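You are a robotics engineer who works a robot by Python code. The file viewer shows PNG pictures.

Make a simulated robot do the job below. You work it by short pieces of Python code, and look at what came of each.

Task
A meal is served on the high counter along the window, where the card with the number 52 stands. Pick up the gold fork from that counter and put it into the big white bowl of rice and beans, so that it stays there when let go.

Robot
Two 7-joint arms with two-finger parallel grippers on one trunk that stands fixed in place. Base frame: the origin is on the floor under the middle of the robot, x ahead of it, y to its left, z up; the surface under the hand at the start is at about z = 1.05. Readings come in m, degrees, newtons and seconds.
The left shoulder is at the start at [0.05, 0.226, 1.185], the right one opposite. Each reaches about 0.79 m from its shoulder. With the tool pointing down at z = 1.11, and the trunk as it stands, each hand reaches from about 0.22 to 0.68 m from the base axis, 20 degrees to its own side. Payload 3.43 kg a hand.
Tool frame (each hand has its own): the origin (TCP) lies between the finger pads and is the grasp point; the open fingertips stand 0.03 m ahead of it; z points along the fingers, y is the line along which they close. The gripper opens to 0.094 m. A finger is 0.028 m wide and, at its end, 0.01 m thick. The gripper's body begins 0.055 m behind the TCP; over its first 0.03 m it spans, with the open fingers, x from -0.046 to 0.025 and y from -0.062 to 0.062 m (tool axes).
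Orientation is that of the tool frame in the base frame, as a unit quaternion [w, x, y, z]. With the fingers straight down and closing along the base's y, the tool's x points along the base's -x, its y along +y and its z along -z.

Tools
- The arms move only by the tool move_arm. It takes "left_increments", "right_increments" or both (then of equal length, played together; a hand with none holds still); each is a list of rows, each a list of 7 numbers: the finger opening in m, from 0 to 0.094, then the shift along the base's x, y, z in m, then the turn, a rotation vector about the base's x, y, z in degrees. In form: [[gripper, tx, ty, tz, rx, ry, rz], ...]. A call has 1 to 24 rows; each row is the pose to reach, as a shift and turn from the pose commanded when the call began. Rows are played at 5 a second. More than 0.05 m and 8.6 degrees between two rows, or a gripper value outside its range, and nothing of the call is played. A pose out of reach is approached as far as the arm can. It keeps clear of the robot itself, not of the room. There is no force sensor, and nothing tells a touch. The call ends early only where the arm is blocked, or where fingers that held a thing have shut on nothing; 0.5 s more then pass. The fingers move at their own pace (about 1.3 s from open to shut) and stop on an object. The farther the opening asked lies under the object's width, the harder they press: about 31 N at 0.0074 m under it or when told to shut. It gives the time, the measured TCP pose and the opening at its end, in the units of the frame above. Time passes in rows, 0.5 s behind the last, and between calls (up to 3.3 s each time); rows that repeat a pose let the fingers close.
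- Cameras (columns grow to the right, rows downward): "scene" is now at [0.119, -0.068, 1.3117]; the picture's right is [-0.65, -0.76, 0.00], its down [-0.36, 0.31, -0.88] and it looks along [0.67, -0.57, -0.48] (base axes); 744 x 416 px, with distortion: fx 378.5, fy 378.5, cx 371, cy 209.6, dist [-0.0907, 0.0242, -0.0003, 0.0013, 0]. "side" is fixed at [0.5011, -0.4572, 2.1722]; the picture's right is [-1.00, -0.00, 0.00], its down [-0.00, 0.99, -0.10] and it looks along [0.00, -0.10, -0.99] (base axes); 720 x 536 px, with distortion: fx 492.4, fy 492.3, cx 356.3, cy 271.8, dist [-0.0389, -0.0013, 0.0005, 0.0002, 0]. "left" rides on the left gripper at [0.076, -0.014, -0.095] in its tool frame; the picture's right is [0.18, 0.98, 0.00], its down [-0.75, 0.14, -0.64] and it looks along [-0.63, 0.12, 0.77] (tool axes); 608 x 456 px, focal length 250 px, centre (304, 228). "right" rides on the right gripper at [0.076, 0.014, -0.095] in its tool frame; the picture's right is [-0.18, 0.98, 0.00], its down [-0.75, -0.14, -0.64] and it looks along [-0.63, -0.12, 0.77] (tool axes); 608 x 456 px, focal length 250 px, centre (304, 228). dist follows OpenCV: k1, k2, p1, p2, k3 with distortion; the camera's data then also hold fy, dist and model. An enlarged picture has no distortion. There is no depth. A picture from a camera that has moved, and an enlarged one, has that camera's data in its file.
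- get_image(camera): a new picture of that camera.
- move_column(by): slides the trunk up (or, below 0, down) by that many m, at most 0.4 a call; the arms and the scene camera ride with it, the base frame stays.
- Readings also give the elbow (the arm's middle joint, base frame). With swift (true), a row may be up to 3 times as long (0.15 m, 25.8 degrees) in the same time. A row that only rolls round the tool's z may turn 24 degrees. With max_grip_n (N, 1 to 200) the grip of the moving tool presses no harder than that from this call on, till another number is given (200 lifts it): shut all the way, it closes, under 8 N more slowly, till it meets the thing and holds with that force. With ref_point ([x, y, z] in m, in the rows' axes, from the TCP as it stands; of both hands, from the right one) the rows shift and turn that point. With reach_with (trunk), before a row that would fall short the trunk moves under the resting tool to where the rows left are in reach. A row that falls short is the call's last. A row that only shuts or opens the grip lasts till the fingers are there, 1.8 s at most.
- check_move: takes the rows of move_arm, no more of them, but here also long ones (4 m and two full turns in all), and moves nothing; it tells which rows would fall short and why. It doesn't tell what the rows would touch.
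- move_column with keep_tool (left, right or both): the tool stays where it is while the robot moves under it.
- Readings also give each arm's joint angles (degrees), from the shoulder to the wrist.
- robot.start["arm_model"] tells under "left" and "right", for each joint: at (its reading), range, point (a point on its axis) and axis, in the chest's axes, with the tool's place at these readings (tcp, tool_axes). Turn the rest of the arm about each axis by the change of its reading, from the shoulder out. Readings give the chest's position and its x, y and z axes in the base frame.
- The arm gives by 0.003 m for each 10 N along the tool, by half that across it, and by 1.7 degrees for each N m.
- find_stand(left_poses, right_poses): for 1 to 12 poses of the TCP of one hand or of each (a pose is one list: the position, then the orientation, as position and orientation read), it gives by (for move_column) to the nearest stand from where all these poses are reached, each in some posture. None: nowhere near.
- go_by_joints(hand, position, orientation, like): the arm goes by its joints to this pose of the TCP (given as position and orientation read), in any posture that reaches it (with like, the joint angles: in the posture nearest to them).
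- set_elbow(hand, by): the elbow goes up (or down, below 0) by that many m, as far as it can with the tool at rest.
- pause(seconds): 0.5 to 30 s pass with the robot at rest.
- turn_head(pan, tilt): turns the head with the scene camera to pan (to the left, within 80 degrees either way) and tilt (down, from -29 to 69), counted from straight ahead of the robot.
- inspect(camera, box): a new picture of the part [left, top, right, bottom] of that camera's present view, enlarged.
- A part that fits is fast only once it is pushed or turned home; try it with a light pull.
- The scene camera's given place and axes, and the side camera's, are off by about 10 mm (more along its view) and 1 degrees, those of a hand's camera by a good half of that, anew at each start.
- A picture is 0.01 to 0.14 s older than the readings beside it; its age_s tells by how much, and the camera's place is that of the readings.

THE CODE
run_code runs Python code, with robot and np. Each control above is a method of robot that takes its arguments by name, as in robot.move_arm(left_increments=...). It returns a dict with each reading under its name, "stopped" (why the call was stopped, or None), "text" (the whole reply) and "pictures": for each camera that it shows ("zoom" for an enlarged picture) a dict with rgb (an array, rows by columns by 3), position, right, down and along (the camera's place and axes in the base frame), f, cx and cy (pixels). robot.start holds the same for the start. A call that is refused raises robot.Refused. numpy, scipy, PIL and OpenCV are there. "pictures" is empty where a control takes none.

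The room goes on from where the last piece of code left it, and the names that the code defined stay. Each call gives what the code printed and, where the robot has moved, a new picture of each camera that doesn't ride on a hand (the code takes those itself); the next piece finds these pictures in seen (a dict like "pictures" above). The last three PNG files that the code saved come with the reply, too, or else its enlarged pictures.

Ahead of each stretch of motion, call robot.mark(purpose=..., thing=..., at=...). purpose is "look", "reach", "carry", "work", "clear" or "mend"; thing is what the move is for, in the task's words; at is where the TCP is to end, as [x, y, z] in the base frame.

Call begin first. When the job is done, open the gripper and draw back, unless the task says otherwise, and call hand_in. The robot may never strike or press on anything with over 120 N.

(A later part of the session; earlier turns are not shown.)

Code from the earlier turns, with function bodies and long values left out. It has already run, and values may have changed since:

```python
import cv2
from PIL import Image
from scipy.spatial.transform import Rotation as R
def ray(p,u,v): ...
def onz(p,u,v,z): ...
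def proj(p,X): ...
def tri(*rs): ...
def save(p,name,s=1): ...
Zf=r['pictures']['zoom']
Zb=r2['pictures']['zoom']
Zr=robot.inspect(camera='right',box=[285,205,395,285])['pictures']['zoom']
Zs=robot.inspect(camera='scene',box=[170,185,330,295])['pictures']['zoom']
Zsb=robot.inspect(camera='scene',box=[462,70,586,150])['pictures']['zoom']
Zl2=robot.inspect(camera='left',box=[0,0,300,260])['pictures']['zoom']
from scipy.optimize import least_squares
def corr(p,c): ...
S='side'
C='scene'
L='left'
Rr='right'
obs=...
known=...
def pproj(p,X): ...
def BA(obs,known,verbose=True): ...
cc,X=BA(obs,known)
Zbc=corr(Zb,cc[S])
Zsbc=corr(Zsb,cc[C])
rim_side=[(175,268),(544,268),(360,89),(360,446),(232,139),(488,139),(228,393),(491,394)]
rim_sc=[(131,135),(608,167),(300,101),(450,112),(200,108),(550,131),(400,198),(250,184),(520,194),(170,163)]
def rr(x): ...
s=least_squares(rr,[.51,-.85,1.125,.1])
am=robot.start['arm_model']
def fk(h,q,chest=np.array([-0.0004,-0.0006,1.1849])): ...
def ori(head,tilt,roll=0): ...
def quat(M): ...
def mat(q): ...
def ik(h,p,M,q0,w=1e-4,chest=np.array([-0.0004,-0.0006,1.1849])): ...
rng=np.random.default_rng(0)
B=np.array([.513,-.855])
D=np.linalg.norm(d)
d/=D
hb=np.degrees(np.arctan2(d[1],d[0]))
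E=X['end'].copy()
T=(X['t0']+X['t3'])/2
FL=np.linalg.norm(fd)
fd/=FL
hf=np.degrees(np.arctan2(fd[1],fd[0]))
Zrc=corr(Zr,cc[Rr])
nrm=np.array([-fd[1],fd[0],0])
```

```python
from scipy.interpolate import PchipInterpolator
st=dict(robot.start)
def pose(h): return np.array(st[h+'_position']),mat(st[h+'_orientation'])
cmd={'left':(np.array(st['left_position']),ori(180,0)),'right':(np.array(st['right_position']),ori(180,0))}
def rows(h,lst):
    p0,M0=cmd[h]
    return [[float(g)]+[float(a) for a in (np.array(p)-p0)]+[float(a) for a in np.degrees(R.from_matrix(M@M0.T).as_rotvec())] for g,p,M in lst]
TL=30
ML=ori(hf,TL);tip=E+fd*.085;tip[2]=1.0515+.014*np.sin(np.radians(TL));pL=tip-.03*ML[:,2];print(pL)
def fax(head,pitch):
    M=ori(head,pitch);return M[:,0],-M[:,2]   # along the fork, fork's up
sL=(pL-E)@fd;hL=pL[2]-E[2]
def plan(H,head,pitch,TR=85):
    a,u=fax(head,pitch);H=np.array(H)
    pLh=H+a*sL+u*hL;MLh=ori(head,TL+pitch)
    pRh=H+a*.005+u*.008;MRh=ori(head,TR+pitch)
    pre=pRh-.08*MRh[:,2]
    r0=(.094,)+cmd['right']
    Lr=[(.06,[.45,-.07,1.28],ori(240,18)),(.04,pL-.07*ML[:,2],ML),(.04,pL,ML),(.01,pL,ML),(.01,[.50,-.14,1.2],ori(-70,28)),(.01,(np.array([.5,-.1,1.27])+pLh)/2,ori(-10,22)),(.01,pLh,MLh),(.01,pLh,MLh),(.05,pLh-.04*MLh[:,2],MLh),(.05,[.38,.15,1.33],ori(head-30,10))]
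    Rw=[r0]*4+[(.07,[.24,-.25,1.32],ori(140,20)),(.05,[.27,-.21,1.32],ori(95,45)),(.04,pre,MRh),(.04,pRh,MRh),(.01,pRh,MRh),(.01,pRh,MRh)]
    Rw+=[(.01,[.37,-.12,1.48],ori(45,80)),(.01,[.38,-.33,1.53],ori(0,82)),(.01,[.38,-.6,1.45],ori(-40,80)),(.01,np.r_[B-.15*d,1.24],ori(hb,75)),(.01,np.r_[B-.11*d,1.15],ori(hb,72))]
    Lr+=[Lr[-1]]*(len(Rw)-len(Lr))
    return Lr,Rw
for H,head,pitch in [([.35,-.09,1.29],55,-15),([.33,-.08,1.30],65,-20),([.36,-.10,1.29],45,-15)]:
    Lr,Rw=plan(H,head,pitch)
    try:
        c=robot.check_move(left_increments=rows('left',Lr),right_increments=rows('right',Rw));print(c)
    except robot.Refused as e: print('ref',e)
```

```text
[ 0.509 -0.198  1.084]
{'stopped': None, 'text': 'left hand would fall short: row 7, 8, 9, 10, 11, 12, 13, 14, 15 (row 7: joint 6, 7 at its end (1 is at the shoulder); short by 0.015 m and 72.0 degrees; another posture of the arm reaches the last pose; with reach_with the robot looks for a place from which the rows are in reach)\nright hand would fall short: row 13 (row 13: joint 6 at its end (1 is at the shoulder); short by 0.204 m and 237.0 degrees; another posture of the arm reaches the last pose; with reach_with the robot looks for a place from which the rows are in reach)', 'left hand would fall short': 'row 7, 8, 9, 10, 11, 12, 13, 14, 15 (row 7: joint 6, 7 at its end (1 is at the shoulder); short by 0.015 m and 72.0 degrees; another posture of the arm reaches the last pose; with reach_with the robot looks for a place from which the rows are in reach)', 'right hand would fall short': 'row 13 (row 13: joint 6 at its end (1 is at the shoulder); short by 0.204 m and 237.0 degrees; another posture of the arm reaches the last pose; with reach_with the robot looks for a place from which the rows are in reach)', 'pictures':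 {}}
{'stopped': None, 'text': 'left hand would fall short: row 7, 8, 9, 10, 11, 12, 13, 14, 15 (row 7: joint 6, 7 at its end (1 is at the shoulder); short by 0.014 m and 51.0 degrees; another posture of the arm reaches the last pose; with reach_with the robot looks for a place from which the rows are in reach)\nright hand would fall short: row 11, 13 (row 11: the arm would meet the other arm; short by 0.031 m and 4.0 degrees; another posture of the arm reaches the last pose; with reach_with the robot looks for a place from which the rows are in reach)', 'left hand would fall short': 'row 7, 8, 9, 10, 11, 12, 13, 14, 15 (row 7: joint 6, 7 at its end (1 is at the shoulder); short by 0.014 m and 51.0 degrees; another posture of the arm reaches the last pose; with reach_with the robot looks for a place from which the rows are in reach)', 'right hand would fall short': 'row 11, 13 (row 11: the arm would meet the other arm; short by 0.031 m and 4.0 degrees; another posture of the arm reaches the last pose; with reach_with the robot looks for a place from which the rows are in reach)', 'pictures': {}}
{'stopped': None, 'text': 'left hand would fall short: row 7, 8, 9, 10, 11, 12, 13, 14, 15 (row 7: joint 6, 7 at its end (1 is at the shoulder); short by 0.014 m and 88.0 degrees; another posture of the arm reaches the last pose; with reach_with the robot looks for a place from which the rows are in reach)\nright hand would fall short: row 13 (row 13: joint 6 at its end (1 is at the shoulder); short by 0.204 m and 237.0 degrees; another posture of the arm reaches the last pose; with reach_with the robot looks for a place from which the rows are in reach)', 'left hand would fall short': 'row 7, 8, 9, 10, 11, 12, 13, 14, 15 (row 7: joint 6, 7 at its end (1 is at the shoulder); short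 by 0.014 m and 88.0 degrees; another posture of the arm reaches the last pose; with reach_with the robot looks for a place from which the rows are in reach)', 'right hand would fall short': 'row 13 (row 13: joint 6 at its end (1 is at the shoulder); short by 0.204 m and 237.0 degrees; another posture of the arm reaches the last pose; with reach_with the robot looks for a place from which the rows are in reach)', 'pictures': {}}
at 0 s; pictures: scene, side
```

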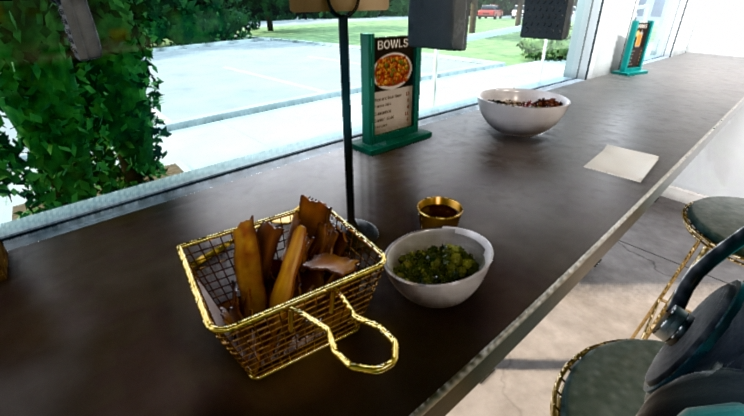

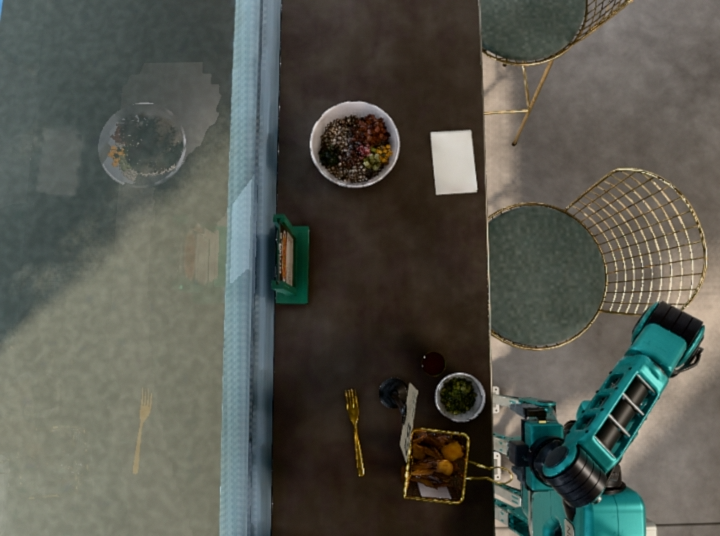

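```python
def rows(h,lst):
    p0,M0=cmd[h];out=[];prev=np.zeros(3)
    for g,p,M in lst:
        v=np.degrees(R.from_matrix(M@M0.T).as_rotvec());n=np.linalg.norm(v)
        if n>1e-6:
            v2=v-360*v/n
            if np.linalg.norm(v2-prev)<np.linalg.norm(v-prev): v=v2
        prev=v;out.append([float(g)]+[float(a) for a in (np.array(p)-p0)]+[float(a) for a in v])
    return out
def track(h,lst,q=None):
    q=np.array(st[h+'_joint angles'],float) if q is None else q
    for g,p,M in lst:
        q,e=ik(h,np.array(p),M,q,w=3e-4);pts=fk(h,q)[2];print(q.round(0),round(e,3),'el',pts[3],'wr',pts[5])
for H,head,pitch in [([.35,-.09,1.29],55,-15),([.33,-.08,1.30],65,-20),([.36,-.10,1.29],45,-15)]:
    Lr,Rw=plan(H,head,pitch)
    try:
        c=robot.check_move(left_increments=rows('left',Lr),right_increments=rows('right',Rw));print(c['text'])
    except robot.Refused as e: print('ref',e)
Lr,Rw=plan([.35,-.09,1.29],55,-15)
track('left',Lr[:10]);print();track('right',Rw[3:])
```

```text
every row is in reach
every row is in reach
every row is in reach
[121.  -3. -86.  46. -51. 104. -60.] 0.0 el [0.308 0.189 1.342] wr [ 0.479 -0.019  1.461]
[109.  -5. -96.  56. -59.  67. -24.] 0.0 el [0.335 0.177 1.28 ] wr [ 0.493 -0.07   1.31 ]
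[103. -12. -99.  50. -61.  62. -25.] 0.0 el [0.336 0.142 1.246] wr [ 0.497 -0.104  1.249]
[103. -12. -99.  50. -61.  62. -25.] 0.0 el [0.336 0.142 1.246] wr [ 0.497 -0.104  1.249]
[118.  -2. -97.  60. -58.  69.  -8.] 0.0 el [0.319 0.193 1.323] wr [ 0.47  -0.056  1.368]
[ 143.   -0. -109.   71.  -52.   81.   54.] 0.0 el [0.237 0.205 1.424] wr [ 0.377 -0.051  1.463]
[ 153.   -7. -121.   65.  -33.   99.  109.] 0.0 el [0.195 0.169 1.447] wr [ 0.366 -0.068  1.488]
[ 153.   -7. -121.   65.  -33.   99.  109.] 0.0 el [0.195 0.169 1.447] wr [ 0.366 -0.068  1.488]
[ 153.  -11. -120.   54.  -33.  107.  106.] 0.0 el [0.191 0.151 1.444] wr [ 0.36  -0.076  1.527]
[ 157.   28. -118.   88.  -44.  100.   75.] 0.0 el [0.166 0.352 1.436] wr [0.35  0.136 1.517]

[  12.  133.   38.  111.  -28.  109. -137.] 0.0 el [ 0.021 -0.441  1.399] wr [ 0.227 -0.262  1.512]
[   9.  141.   23.  104.  -12.  108. -108.] 0.0 el [ 0.03  -0.411  1.426] wr [ 0.29  -0.292  1.499]
[ 17. 142.   4. 110.  10.  85. -80.] 0.0 el [-0.003 -0.412  1.42 ] wr [ 0.282 -0.344  1.454]
[ 32. 144.  -0. 135.  33.  33. -70.] 0.0 el [-0.064 -0.403  1.405] wr [ 0.208 -0.292  1.389]
[ 10. 141.  20. 134.  39.  14. -76.] 0.0 el [ 0.027 -0.41   1.426] wr [ 0.252 -0.231  1.361]
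[ 10. 141.  20. 134.  39.  14. -76.] 0.0 el [ 0.027 -0.41   1.426] wr [ 0.252 -0.231  1.361]
[ 10. 141.  20. 134.  39.  14. -76.] 0.0 el [ 0.027 -0.41   1.426] wr [ 0.252 -0.231  1.361]
[ 17. 145.  25. 109.   9.  26. -32.] 0.0 el [-0.008 -0.394  1.433] wr [ 0.238 -0.252  1.513]
[ 29. 145.  11. 101. -54.  37.  26.] 0.001 el [-0.057 -0.397  1.413] wr [ 0.192 -0.33   1.557]
[ 26. 145. -19.  95. -94.  34.  54.] 0.0 el [-0.04  -0.406  1.414] wr [ 0.237 -0.48   1.483]
[  17.  115.  -25.   87. -139.   42.   80.] 0.0 el [ 0.032 -0.505  1.305] wr [ 0.315 -0.587  1.289]
[   6.  101.  -15.   78. -147.   39.   78.] 0.0 el [ 0.063 -0.526  1.239] wr [ 0.341 -0.621  1.209]
at 0 s; pictures: scene, side
```

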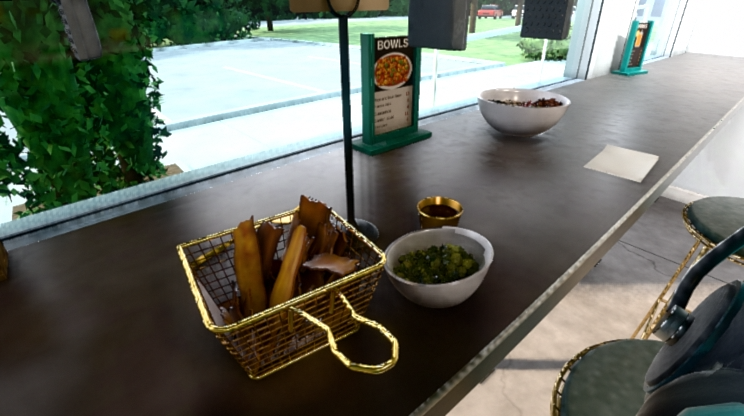

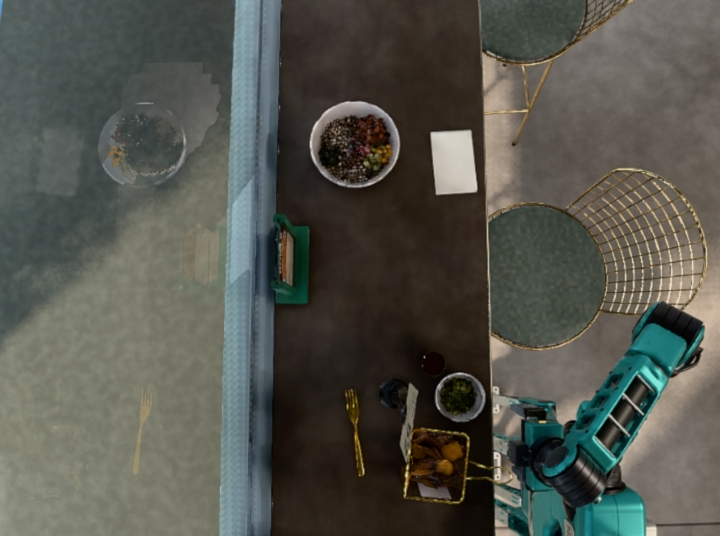

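```python
W={'left':np.r_[cmd['left'][0],180,0,.094],'right':np.r_[cmd['right'][0],180,0,.094]}   # x,y,z,heading,tilt,grip
def path(h,wps,n=None,v=.04,w=8.0,ramp=.2):
    P=np.array([W[h]]+[np.array(a,float) for a in wps])
    seg=[max(np.hypot(np.linalg.norm(b[:3]-a[:3])/v,np.hypot(b[3]-a[3],b[4]-a[4])/w),1e-3) for a,b in zip(P[:-1],P[1:])]
    u=np.r_[0,np.cumsum(seg)];f=PchipInterpolator(u,P)
    uu=np.linspace(0,u[-1],400);Q=f(uu);dq=np.diff(Q,axis=0)
    c=np.r_[0,np.cumsum(((np.linalg.norm(dq[:,:3],axis=1)/v)**4+(np.hypot(dq[:,3],dq[:,4])/w)**4)**.25+1e-9)]
    if n is None: n=max(2,int(np.ceil(c[-1]/(1-ramp))))
    t=np.linspace(0,1,1001);vel=np.minimum(1,np.minimum(t,1-t)/ramp);s=np.cumsum(vel);s/=s[-1]
    return f(np.interp(np.interp(np.arange(1,n+1)/n,t,s)*c[-1],c,uu))
def tolist(Q): return [(min(.094,max(0,q[5])),q[:3],ori(q[3],q[4])) for q in Q]
def go(left=None,right=None,check=False,**kw):
    a={}
    for h,Q in (('left',left),('right',right)):
        if Q is not None: a[h+'_increments']=rows(h,tolist(Q))
    c=robot.check_move(**a)['text']
    if check or 'every row is in reach' not in c:
        print('CHECK',[len(v) for v in a.values()],c);return None
    r=robot.move_arm(**a,**kw);print(r['text']);st.update(r)
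    for h,Q in (('left',left),('right',right)):
        if Q is not None: W[h]=np.array(Q[-1]);cmd[h]=(W[h][:3].copy(),ori(W[h][3],W[h][4]))
    return r
hov=pL-.055*ML[:,2]
Q=path('left',[[.46,-.085,1.27,245,20,.06],np.r_[hov,hf+360,TL,.04]])
print(Q)
robot.mark(purpose='reach',thing='gold fork',at=[float(a) for a in pL])
r=go(left=Q)
if r:
    L1=robot.get_image(camera='left')['pictures']['left'];save(L1,'l.png',2)
    print({a:b for a,b in L1.items() if a!='rgb'})
    for n in ('end','t0','t3'): print(n,pproj(corr(L1,cc[L]),X[n]))
```

```text
[[  0.347  -0.031   1.321 181.028   0.316   0.094]
 [  0.353  -0.032   1.321 184.077   1.252   0.092]
 [  0.362  -0.033   1.32  189.145   2.809   0.09 ]
 [  0.375  -0.036   1.318 196.062   4.934   0.086]
 [  0.389  -0.04    1.315 203.328   7.167   0.082]
 [  0.402  -0.045   1.31  210.588   9.399   0.079]
 [  0.415  -0.052   1.304 217.838  11.63    0.075]
 [  0.427  -0.059   1.296 225.078  13.859   0.071]
 [  0.44   -0.068   1.288 232.305  16.085   0.067]
 [  0.451  -0.077   1.278 239.517  18.308   0.063]
 [  0.463  -0.088   1.267 246.709  20.528   0.059]
 [  0.473  -0.1     1.249 253.675  22.678   0.055]
 [  0.483  -0.116   1.225 260.127  24.672   0.051]
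 [  0.491  -0.132   1.198 265.995  26.487   0.047]
 [  0.498  -0.149   1.17  271.107  28.069   0.044]
 [  0.503  -0.161   1.149 274.627  29.16    0.042]
 [  0.505  -0.169   1.136 276.671  29.794   0.04 ]
 [  0.506  -0.171   1.132 277.336  30.      0.04 ]]
time: 4.0
left_position: [0.5066, -0.1722, 1.1307]
left_orientation: [0.171, 0.724, -0.639, 0.195]
left_width: 0.0399
left_joint angles: [114.6, -8.3, -110.0, 55.1, -42.6, 59.2, -29.2]
left_elbow: [0.3255, 0.1643, 1.3043]
right_position: [0.2268, -0.262, 1.3219]
right_orientation: [0.0, 0.001, 1.0, 0.0]
right_width: 0.0943
right_joint angles: [11.9, 132.5, 37.4, 110.8, -28.3, 109.1, -136.9]
right_elbow: [0.0234, -0.44, 1.3986]
left joints allow a turn about the tool's z of: [150.0, -200.0]
trunk travel left (down, up): [-0.212, 0.054]
chest position: [-0.0012, 0.0005, 1.1854]
chest axes: [[1.0, 0.0, 0.0], [0.0, 1.0, 0.0], [0.0, 0.0, 1.0]]
head pan, tilt: [-40.7, 28.6]
{'position': array([ 0.522, -0.188,  1.251]), 'right': array([-0.955, -0.283,  0.09 ]), 'down': array([-0.264,  0.948,  0.178]), 'along': array([-0.136,  0.146, -0.98 ]), 'f': 250.4, 'cx': 304.0, 'cy': 228.0, 'age_s': 0.095}
end [294.023 255.672]
t0 [351.133  -3.478]
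t3 [322.437 -11.555]
at 4 s; pictures: scene, side, l.png
```

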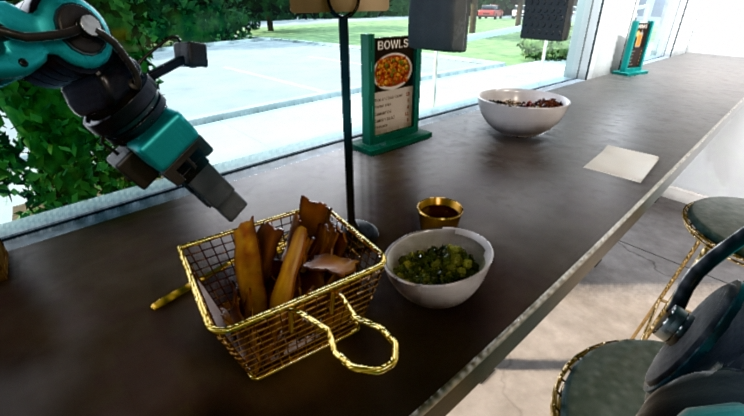

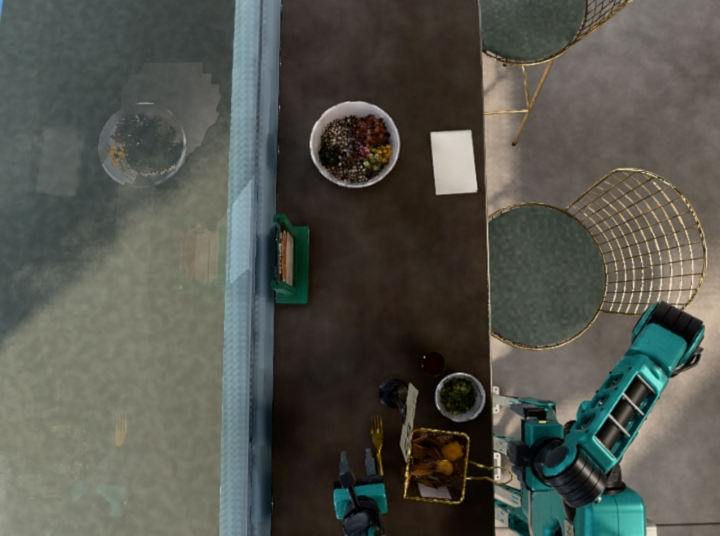

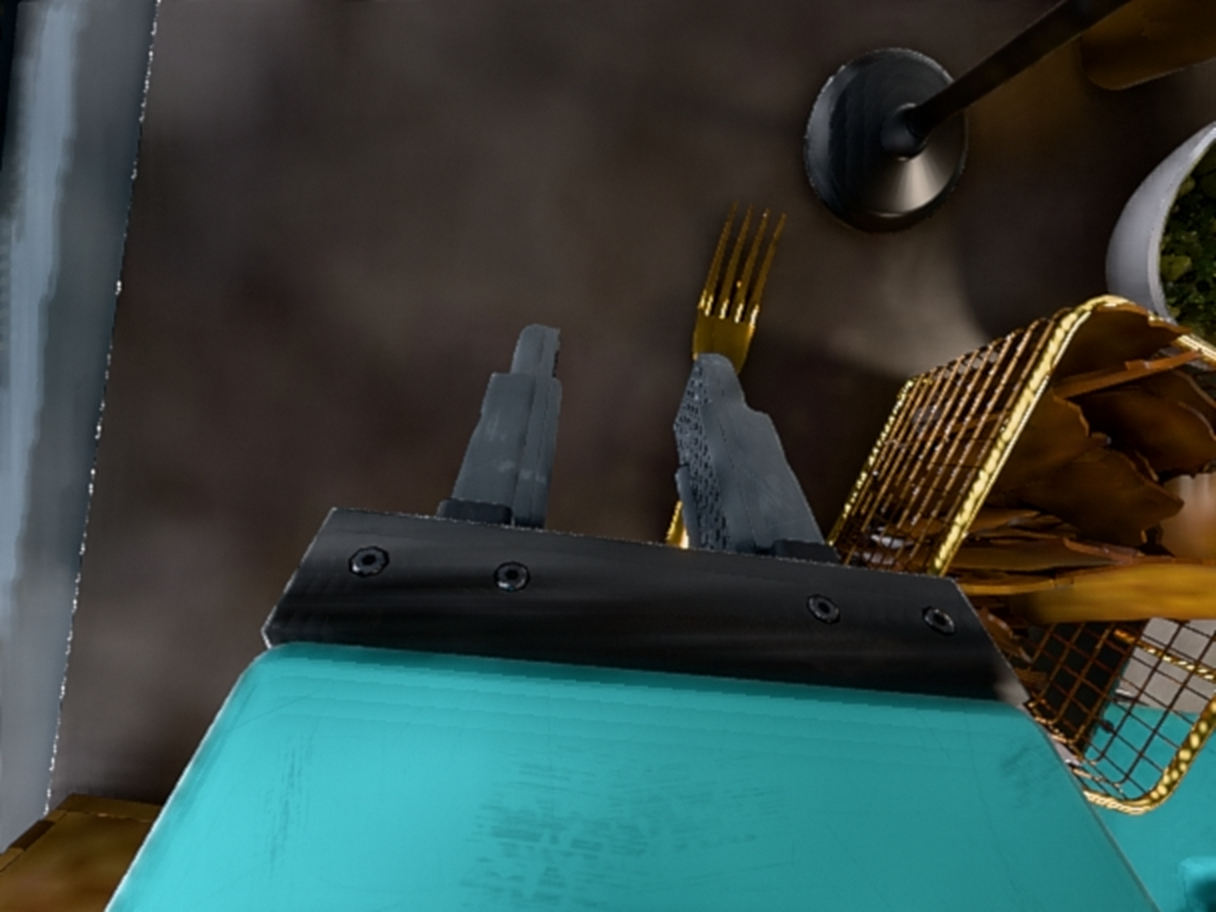

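```python
Zf2=robot.inspect(camera='side',box=[325,395,475,515])['pictures']['zoom']
Zr3=robot.inspect(camera='right',box=[275,185,395,275])['pictures']['zoom']
Zs2=robot.inspect(camera='scene',box=[60,90,350,330])['pictures']['zoom']
```

```text
at 4 s; pictures: 104_zoom.png, 105_zoom.png, 106_zoom.png
```

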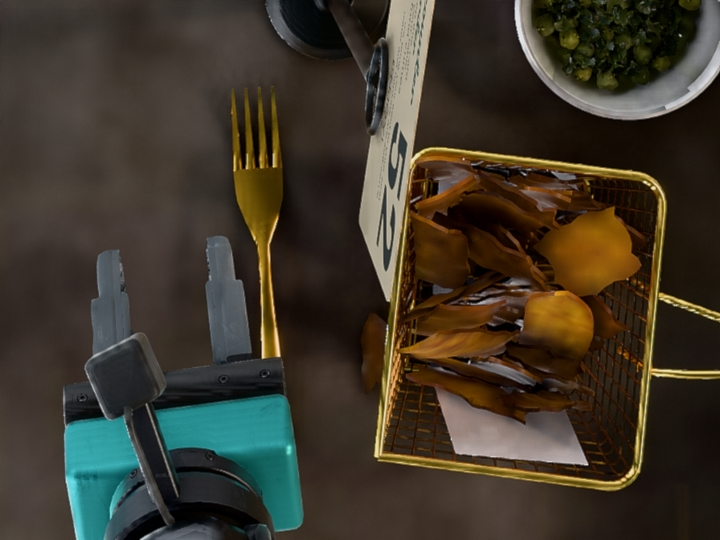

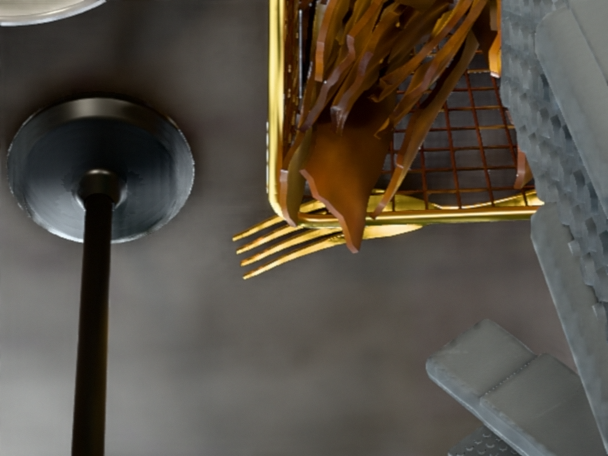

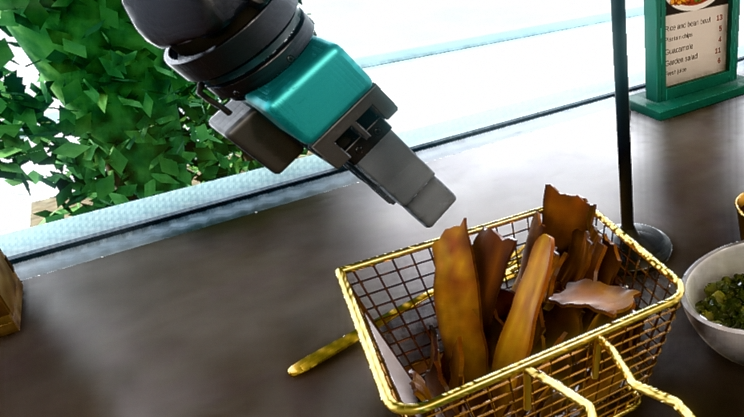

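```python
Zl3=robot.inspect(camera='left',box=[220,85,490,290])['pictures']['zoom']
Zs3=robot.inspect(camera='scene',box=[135,225,295,325])['pictures']['zoom']
L1b=robot.get_image(camera='left')['pictures']['left'];save(L1b,'l.png',2)
save(Zl3,'zl.png',2);save(Zs3,'zs.png',1)
```

```text
at 4 s; pictures: l.png, zl.png, zs.png
```

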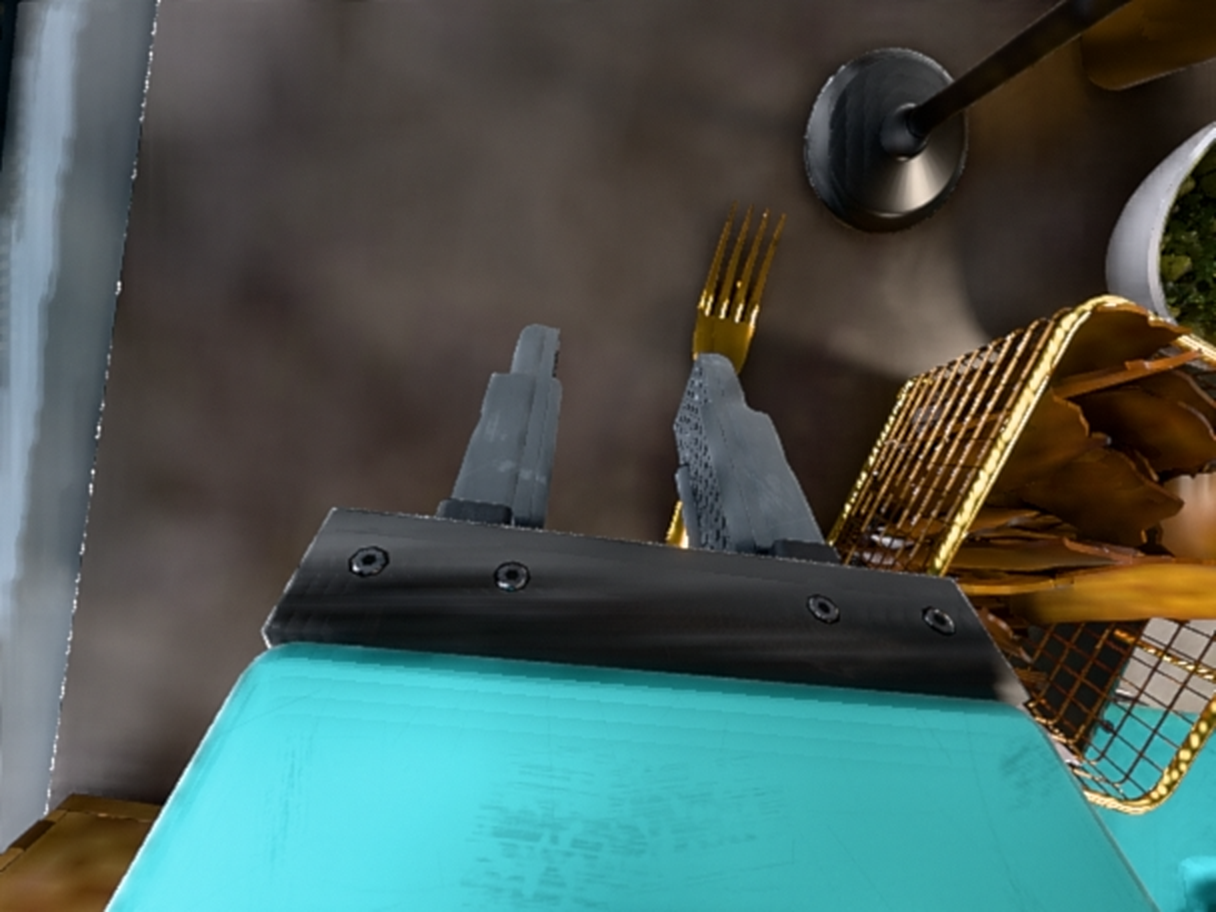

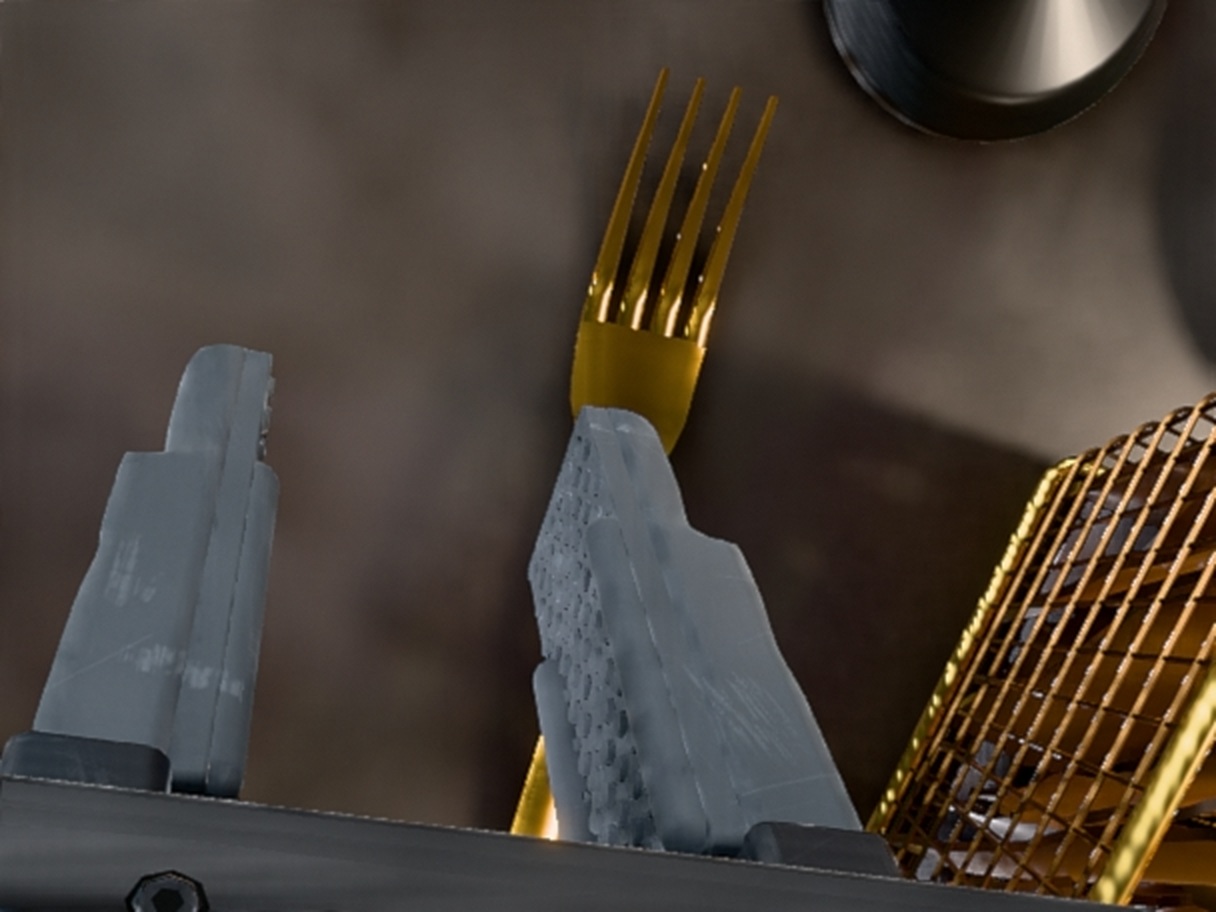

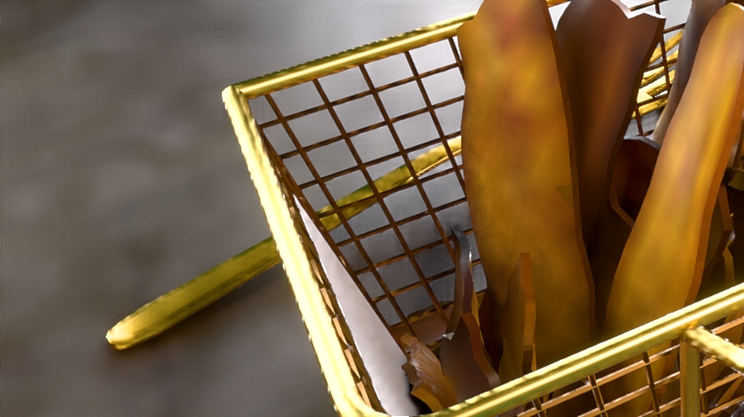

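```python
pl,Ml=pose('left');wl=st['left_width']/2
obs['nt0']=[(S,Zf2,273,85),(L,Zl3,774/2,97/2),(Rr,Zr3,233,239)]
obs['nt3']=[(S,Zf2,232.5,88),(L,Zl3,666/2,69/2),(Rr,Zr3,244,278)]
obs['nr0']=[(S,Zf2,282,167),(L,Zl3,706/2,347/2)]
obs['nr3']=[(S,Zf2,234,170),(L,Zl3,581/2,320/2)]
obs['stand'].append((L,L1b,912/2,125/2))
obs['bk'].append((L,L1b,1,1)) if False else None
obs['fa']=[(S,Zf2,119,250),(L,Zl3,272/2,353/2)]
obs['fb']=[(S,Zf2,206,238),(L,Zl3,581/2,406/2)]
for sg in (-1,1): print(pl+Ml@np.array([.012,sg*wl,.03]))
known2=known+[(S,Zf2,119,250,pl+Ml@np.array([.012,-wl,.03])),(S,Zf2,206,238,pl+Ml@np.array([.012,wl,.03]))]*12+[(L,Zl3,136,176.5,pl+Ml@np.array([.012,-wl,.03])),(L,Zl3,290.5,203,pl+Ml@np.array([.012,wl,.03]))]
np.set_printoptions(precision=4)
cc,X=BA(obs,known2)
Zs3c=corr(Zs3,cc[C]);Zf2c=corr(Zf2,cc[S]);Zl3c=corr(Zl3,cc[L])
T2=(X['nt0']+X['nt3'])/2
print('T',T2,'end',onz(Zs3c,111,341,X['end'][2]),'handle side',onz(Zf2c,270.5,356,X['end'][2]+.008),'handle left',onz(Zl3c,535/2,833/2,X['end'][2]+.008))
print('chip',onz(Zf2c,362,355,1.052))
for uv in [(378,457),(395,310),(412,165)]: print('rim',onz(Zf2c,*uv,X['bk'][2]))
print('chip tip',onz(Zf2c,400,350,1.16),tri(ray(Zf2c,400,350),ray(corr(Zs,cc[C]),388,115)))
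```

```text
[ 0.53  -0.195  1.111]
[ 0.49  -0.2    1.111]
cost 37.25427378501405 3.3917307558876773
side [0.0021 0.0011 0.0027] [ 0.4971 -0.6355  0.231 ]
scene [ 0.0074  0.0052 -0.011 ] [-1.0705 -0.2481  0.3282]
left [-0.0035  0.0028 -0.0101] [-0.0679 -0.1809  0.2864]
right [ 0.0031 -0.0012  0.0002] [-0.0567  0.8163 -0.2927]
t0 [ 0.5148 -0.3175  1.0628] [0.0014 0.0014 0.0027]
t3 [ 0.535  -0.3153  1.063 ] [0.0014 0.0014 0.0027]
r0 [ 0.5077 -0.277   1.051 ] [0.0013 0.0013 0.0027]
r3 [ 0.5319 -0.2753  1.0513] [0.0014 0.0013 0.0027]
end [ 0.5003 -0.1268  1.0508] [0.0012 0.0011 0.003 ]
bk [ 0.4135 -0.1082  1.1279] [0.0011 0.0009 0.002 ]
bk2 [ 0.2979 -0.0982  1.1303] [0.001  0.001  0.0018]
bk3 [ 0.2824 -0.2302  1.1301] [0.0012 0.0012 0.0016]
hdl [ 0.1974 -0.1523  1.1466] [0.0011 0.0013 0.0016]
stand [ 0.4259 -0.306   1.0672] [0.0012 0.0013 0.0021]
cup [ 0.3453 -0.3763  1.0965] [0.0015 0.0015 0.0021]
n1 [ 0.3372 -0.9102  1.0512] [0.0035 0.0044 0.0045]
n2 [ 0.2417 -0.9149  1.053 ] [0.0036 0.0043 0.0043]
n3 [ 0.2311 -0.7675  1.0477] [0.0031 0.0035 0.0035]
n4 [ 0.3262 -0.7608  1.0462] [0.0029 0.0034 0.0038]
m1 [ 0.6217 -0.5076  1.0538] [0.0021 0.0023 0.0033]
m2 [ 0.6222 -0.6832  1.0539] [0.0027 0.0033 0.0047]
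mtop [ 0.6537 -0.5256  1.2588] [0.0023 0.0023 0.0034]
cardL [ 0.4343 -0.2532  1.3033] [0.0015 0.0012 0.0016]
cardR [ 0.4167 -0.3583  1.3031] [0.0016 0.0015 0.0017]
nt0 [ 0.4599 -0.2637  1.0628] [0.001  0.0011 0.0023]
nt3 [ 0.4797 -0.262   1.0633] [0.0009 0.0011 0.0024]
nr0 [ 0.4546 -0.2224  1.0537] [0.0014 0.001  0.0038]
nr3 [ 0.4786 -0.2204  1.0527] [0.0011 0.001  0.0041]
fa [ 0.5305 -0.195   1.1098] [0.0009 0.0008 0.005 ]
fb [ 0.4893 -0.2001  1.1124] [0.0013 0.0008 0.0046]
T [ 0.4698 -0.2629  1.0631] end [ 0.4508 -0.0731  1.0508] handle side [ 0.4597 -0.1323  1.0588] handle left [ 0.4591 -0.1252  1.0588]
chip [ 0.4142 -0.131   1.052 ]
rim [ 0.413  -0.1081  1.1279]
rim [ 0.4045 -0.1732  1.1279]
rim [ 0.3959 -0.2382  1.1279]
chip tip [ 0.4054 -0.1646  1.16  ] (array([ 0.4005, -0.1668,  1.1426]), [0.007754221647082866, 0.007754221647082934])
at 4 s; pictures: none, as the robot has not moved
```

```python
fd=np.r_[(T2-np.array([.4594,-.129,0]))[:2],0];fd/=np.linalg.norm(fd);hf=np.degrees(np.arctan2(fd[1],fd[0]));E=T2-fd*.191;E[2]=1.0508;print(E,hf)
Zlc2=corr(Zl2,cc[L]);Zsc=corr(Zs,cc[C]);Zrc=corr(Zr,cc[Rr]);Zfc=corr(Zf,cc[S])
c1=tri(ray(Zf2c,400,350),ray(Zlc2,345,252));c2=tri(ray(Zlc2,220,230),ray(Zsc,571,40),ray(Zrc,332,172));c3=tri(ray(Zlc2,345,252),ray(Zsc,314,173));c4=tri(ray(Zlc2,310,235),ray(Zsc,388,115));print(c1,c2,c3,c4)
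ob=np.r_[np.linspace([.4135,-.108,1.128],[.396,-.238,1.128],60),np.linspace([.4135,-.108,1.128],[.298,-.098,1.13],40),[c1[0],c2[0],c3[0],c4[0]]]
boxes=[((-.025,-.049,-.125),(.025,.049,-.055)),((-.046,-.049,-.135),(-.025,.049,-.072)),((-.016,-.036,-.055),(.016,.036,.03)),((-.045,-.045,-.24),(.045,.045,-.125))]
def clear(p,M,pts=ob):
    l=(pts-p)@M
    return min(np.linalg.norm(np.maximum(0,np.maximum(np.array(a)-l,l-np.array(b))),axis=1).min() for a,b in boxes)-.0025
def gpose(s_,tilt,roll,off=0,zlow=1.054):
    M=ori(hf,tilt,roll);tip=E+fd*s_+off*np.array([-fd[1],fd[0],0]);tip[2]=zlow+.013*np.sin(np.radians(tilt));return tip-.03*M[:,2],M
print(ori(hf,20,-10)[:,2])
for s_ in (.085,.095):
  for tilt in (10,15,20,25,30):
    o=[]
    for roll in (0,-6,-10,-14):
        p,M=gpose(s_,tilt,roll);o.append((roll,round(float(clear(p,M)),3),round(float(np.linalg.norm(p-.19*M[:,2]-[.05,.226,1.185])),3)))
    print(s_,tilt,o)
```

```text
[ 0.455  -0.0725  1.0508] -85.53944313880972
(array([ 0.4032, -0.155 ,  1.1287]), [0.0009565212120573073, 0.0009565212120571988]) (array([ 0.3973, -0.2255,  1.1446]), [0.0011285330731862556, 0.0009460625368670244, 0.0019854188094144856]) (array([ 0.4042, -0.155 ,  1.1283]), [0.0004902280444950997, 0.0004902280444952405]) (array([ 0.3888, -0.1699,  1.1456]), [0.0006965878756566209, 0.0006965878756565691])
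[-0.1361 -0.3537 -0.9254]
0.085 10 [(0, 0.005, 0.542), (-6, 0.011, 0.558), (-10, 0.017, 0.569), (-14, 0.023, 0.579)]
0.085 15 [(0, 0.002, 0.529), (-6, 0.008, 0.545), (-10, 0.014, 0.555), (-14, 0.019, 0.566)]
0.085 20 [(0, -0.001, 0.516), (-6, 0.005, 0.532), (-10, 0.01, 0.542), (-14, 0.015, 0.553)]
0.085 25 [(0, -0.002, 0.503), (-6, 0.003, 0.519), (-10, 0.008, 0.53), (-14, 0.013, 0.54)]
0.085 30 [(0, -0.003, 0.492), (-6, 0.002, 0.507), (-10, 0.007, 0.517), (-14, 0.013, 0.527)]
0.095 10 [(0, 0.005, 0.549), (-6, 0.012, 0.565), (-10, 0.018, 0.575), (-14, 0.024, 0.586)]
0.095 15 [(0, 0.003, 0.536), (-6, 0.009, 0.551), (-10, 0.015, 0.562), (-14, 0.021, 0.572)]
0.095 20 [(0, -0.001, 0.522), (-6, 0.006, 0.538), (-10, 0.011, 0.549), (-14, 0.017, 0.559)]
0.095 25 [(0, -0.003, 0.51), (-6, 0.002, 0.525), (-10, 0.007, 0.536), (-14, 0.013, 0.546)]
0.095 30 [(0, -0.003, 0.498), (-6, -0.001, 0.513), (-10, 0.004, 0.523), (-14, 0.01, 0.533)]
at 4 s; pictures: none, as the robot has not moved
```

```python
for h in W: W[h]=np.r_[W[h][:6],0]   # last: sideways lean
def path(h,wps,n=None,v=.04,w=8.0,ramp=.2):
    P=np.array([W[h]]+[np.r_[np.array(a,float),0][:7] for a in wps]);A=[3,4,6]
    seg=[max(np.hypot(np.linalg.norm(b[:3]-a[:3])/v,np.linalg.norm(b[A]-a[A])/w),1e-3) for a,b in zip(P[:-1],P[1:])]
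    u=np.r_[0,np.cumsum(seg)];f=PchipInterpolator(u,P)
    uu=np.linspace(0,u[-1],400);Q=f(uu);dq=np.diff(Q,axis=0)
    c=np.r_[0,np.cumsum(((np.linalg.norm(dq[:,:3],axis=1)/v)**4+(np.linalg.norm(dq[:,A],axis=1)/w)**4)**.25+1e-9)]
    if n is None: n=max(2,int(np.ceil(c[-1]/(1-ramp))))
    t=np.linspace(0,1,1001);vel=np.minimum(1,np.minimum(t,1-t)/ramp);s=np.cumsum(vel);s/=s[-1]
    return f(np.interp(np.interp(np.arange(1,n+1)/n,t,s)*c[-1],c,uu))
TL=15;RL=-10
pL,ML=gpose(.09,TL,RL,.002,1.0545);print(pL)
Q=path('left',[np.r_[pL-.025*ML[:,2],hf+360,TL,.03,RL]],v=.015,w=5)
print([round(float(clear(q[:3],ori(q[3],q[4],q[6]))),3) for q in Q])
def tolist(Q): return [(min(.094,max(0,q[5])),q[:3],ori(q[3],q[4],q[6])) for q in Q]
robot.mark(purpose='reach',thing='gold fork',at=[float(a) for a in pL])
r=go(left=Q)
if r:
    L2=robot.get_image(camera='left')['pictures']['left']
    im=cv2.resize(np.asarray(L2['rgb']).astype(np.uint8),None,fx=2,fy=2,interpolation=cv2.INTER_CUBIC);L2c=corr(L2,cc[L])
    for s_,z in [(0,1.0508),(.04,1.057),(.09,1.062),(.15,1.052),(.191,1.063)]:
        u=pproj(L2c,np.r_[(E+fd*s_)[:2],z])*2;cv2.circle(im,(int(u[0]),int(u[1])),3,(255,0,0),-1)
    for a in (-.012,.012):
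        for b in (-.015,.015):
            u=pproj(L2c,pL+ML@np.array([a,b,.03]))*2;cv2.circle(im,(int(u[0]),int(u[1])),3,(0,255,0),-1)
    Image.fromarray(im).save('l.png')
    Z=robot.inspect(camera='side',box=[325,395,475,515])['pictures']['zoom'];save(Z,'z.png')
```

```text
[ 0.4684 -0.1539  1.0864]
[0.052, 0.047, 0.04, 0.033, 0.026, 0.024]
time: 6.0
left_position: [0.4723, -0.1482, 1.11]
left_orientation: [0.151, 0.733, -0.662, 0.035]
left_width: 0.0308
left_joint angles: [113.1, -13.4, -111.2, 47.5, -39.5, 79.3, -30.4]
left_elbow: [0.323, 0.1364, 1.2931]
right_position: [0.2269, -0.2621, 1.3218]
right_orientation: [0.0, 0.001, 1.0, 0.0]
right_width: 0.0943
right_joint angles: [11.9, 132.5, 37.4, 110.8, -28.3, 109.1, -136.9]
right_elbow: [0.0234, -0.44, 1.3986]
left joints allow a turn about the tool's z of: [150.0, -170.0]
trunk travel left (down, up): [-0.212, 0.054]
chest position: [-0.0011, 0.0004, 1.1853]
chest axes: [[1.0, 0.0, -0.0001], [0.0, 1.0, 0.0001], [0.0001, -0.0001, 1.0]]
head pan, tilt: [-40.7, 28.5]
at 6 s; pictures: scene, side, l.png, z.png
```

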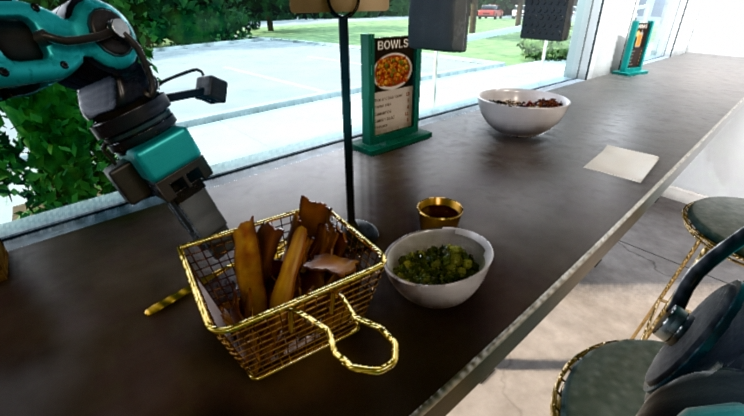

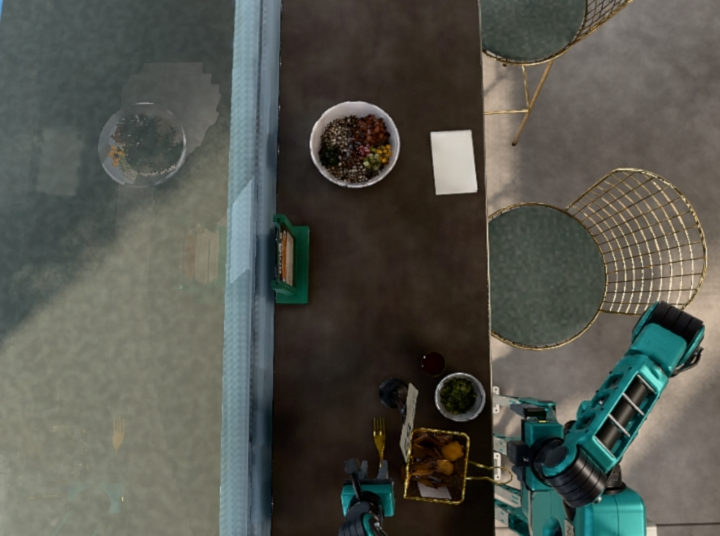

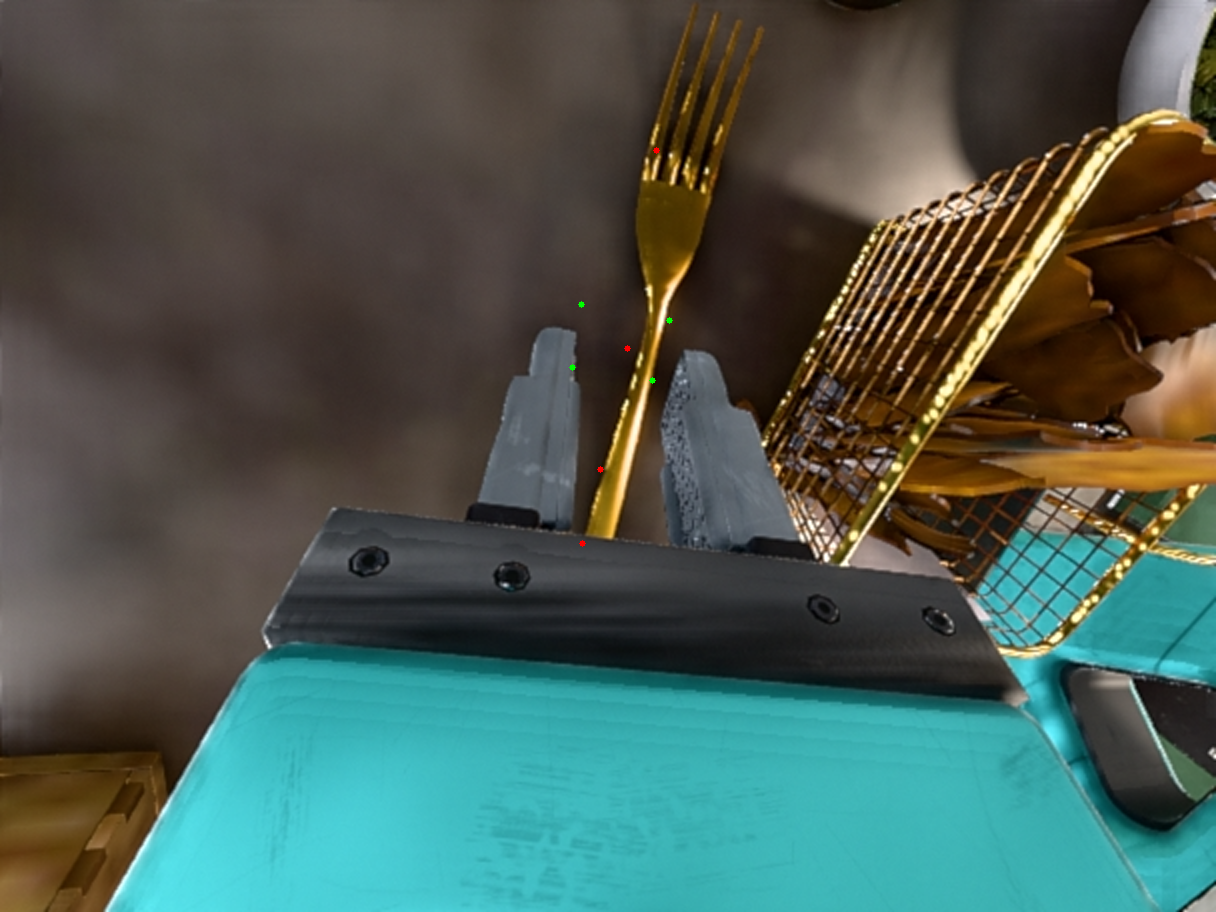

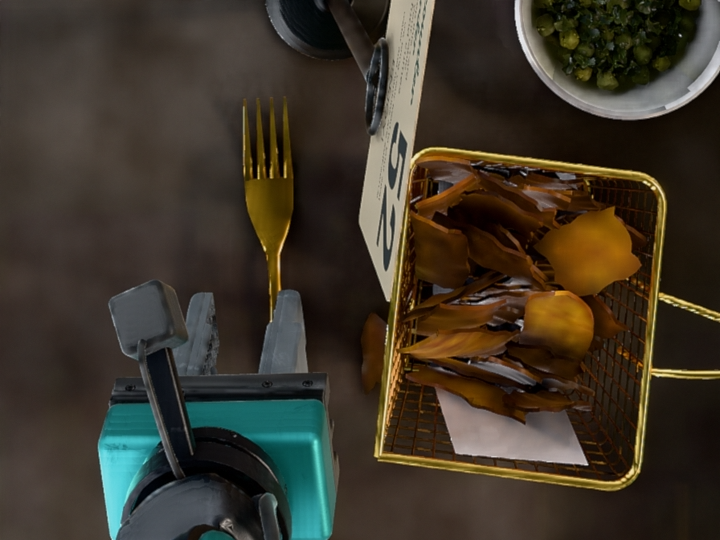

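```python
r=robot.pause(seconds=1.0);st.update(r);print(r['time'])
L3=robot.get_image(camera='left')['pictures']['left'];save(L3,'l.png',2)
Z3=robot.inspect(camera='side',box=[325,395,475,515])['pictures']['zoom'];save(Z3,'z.png')
```

```text
7.0
at 7 s; pictures: scene, side, l.png, z.png
```

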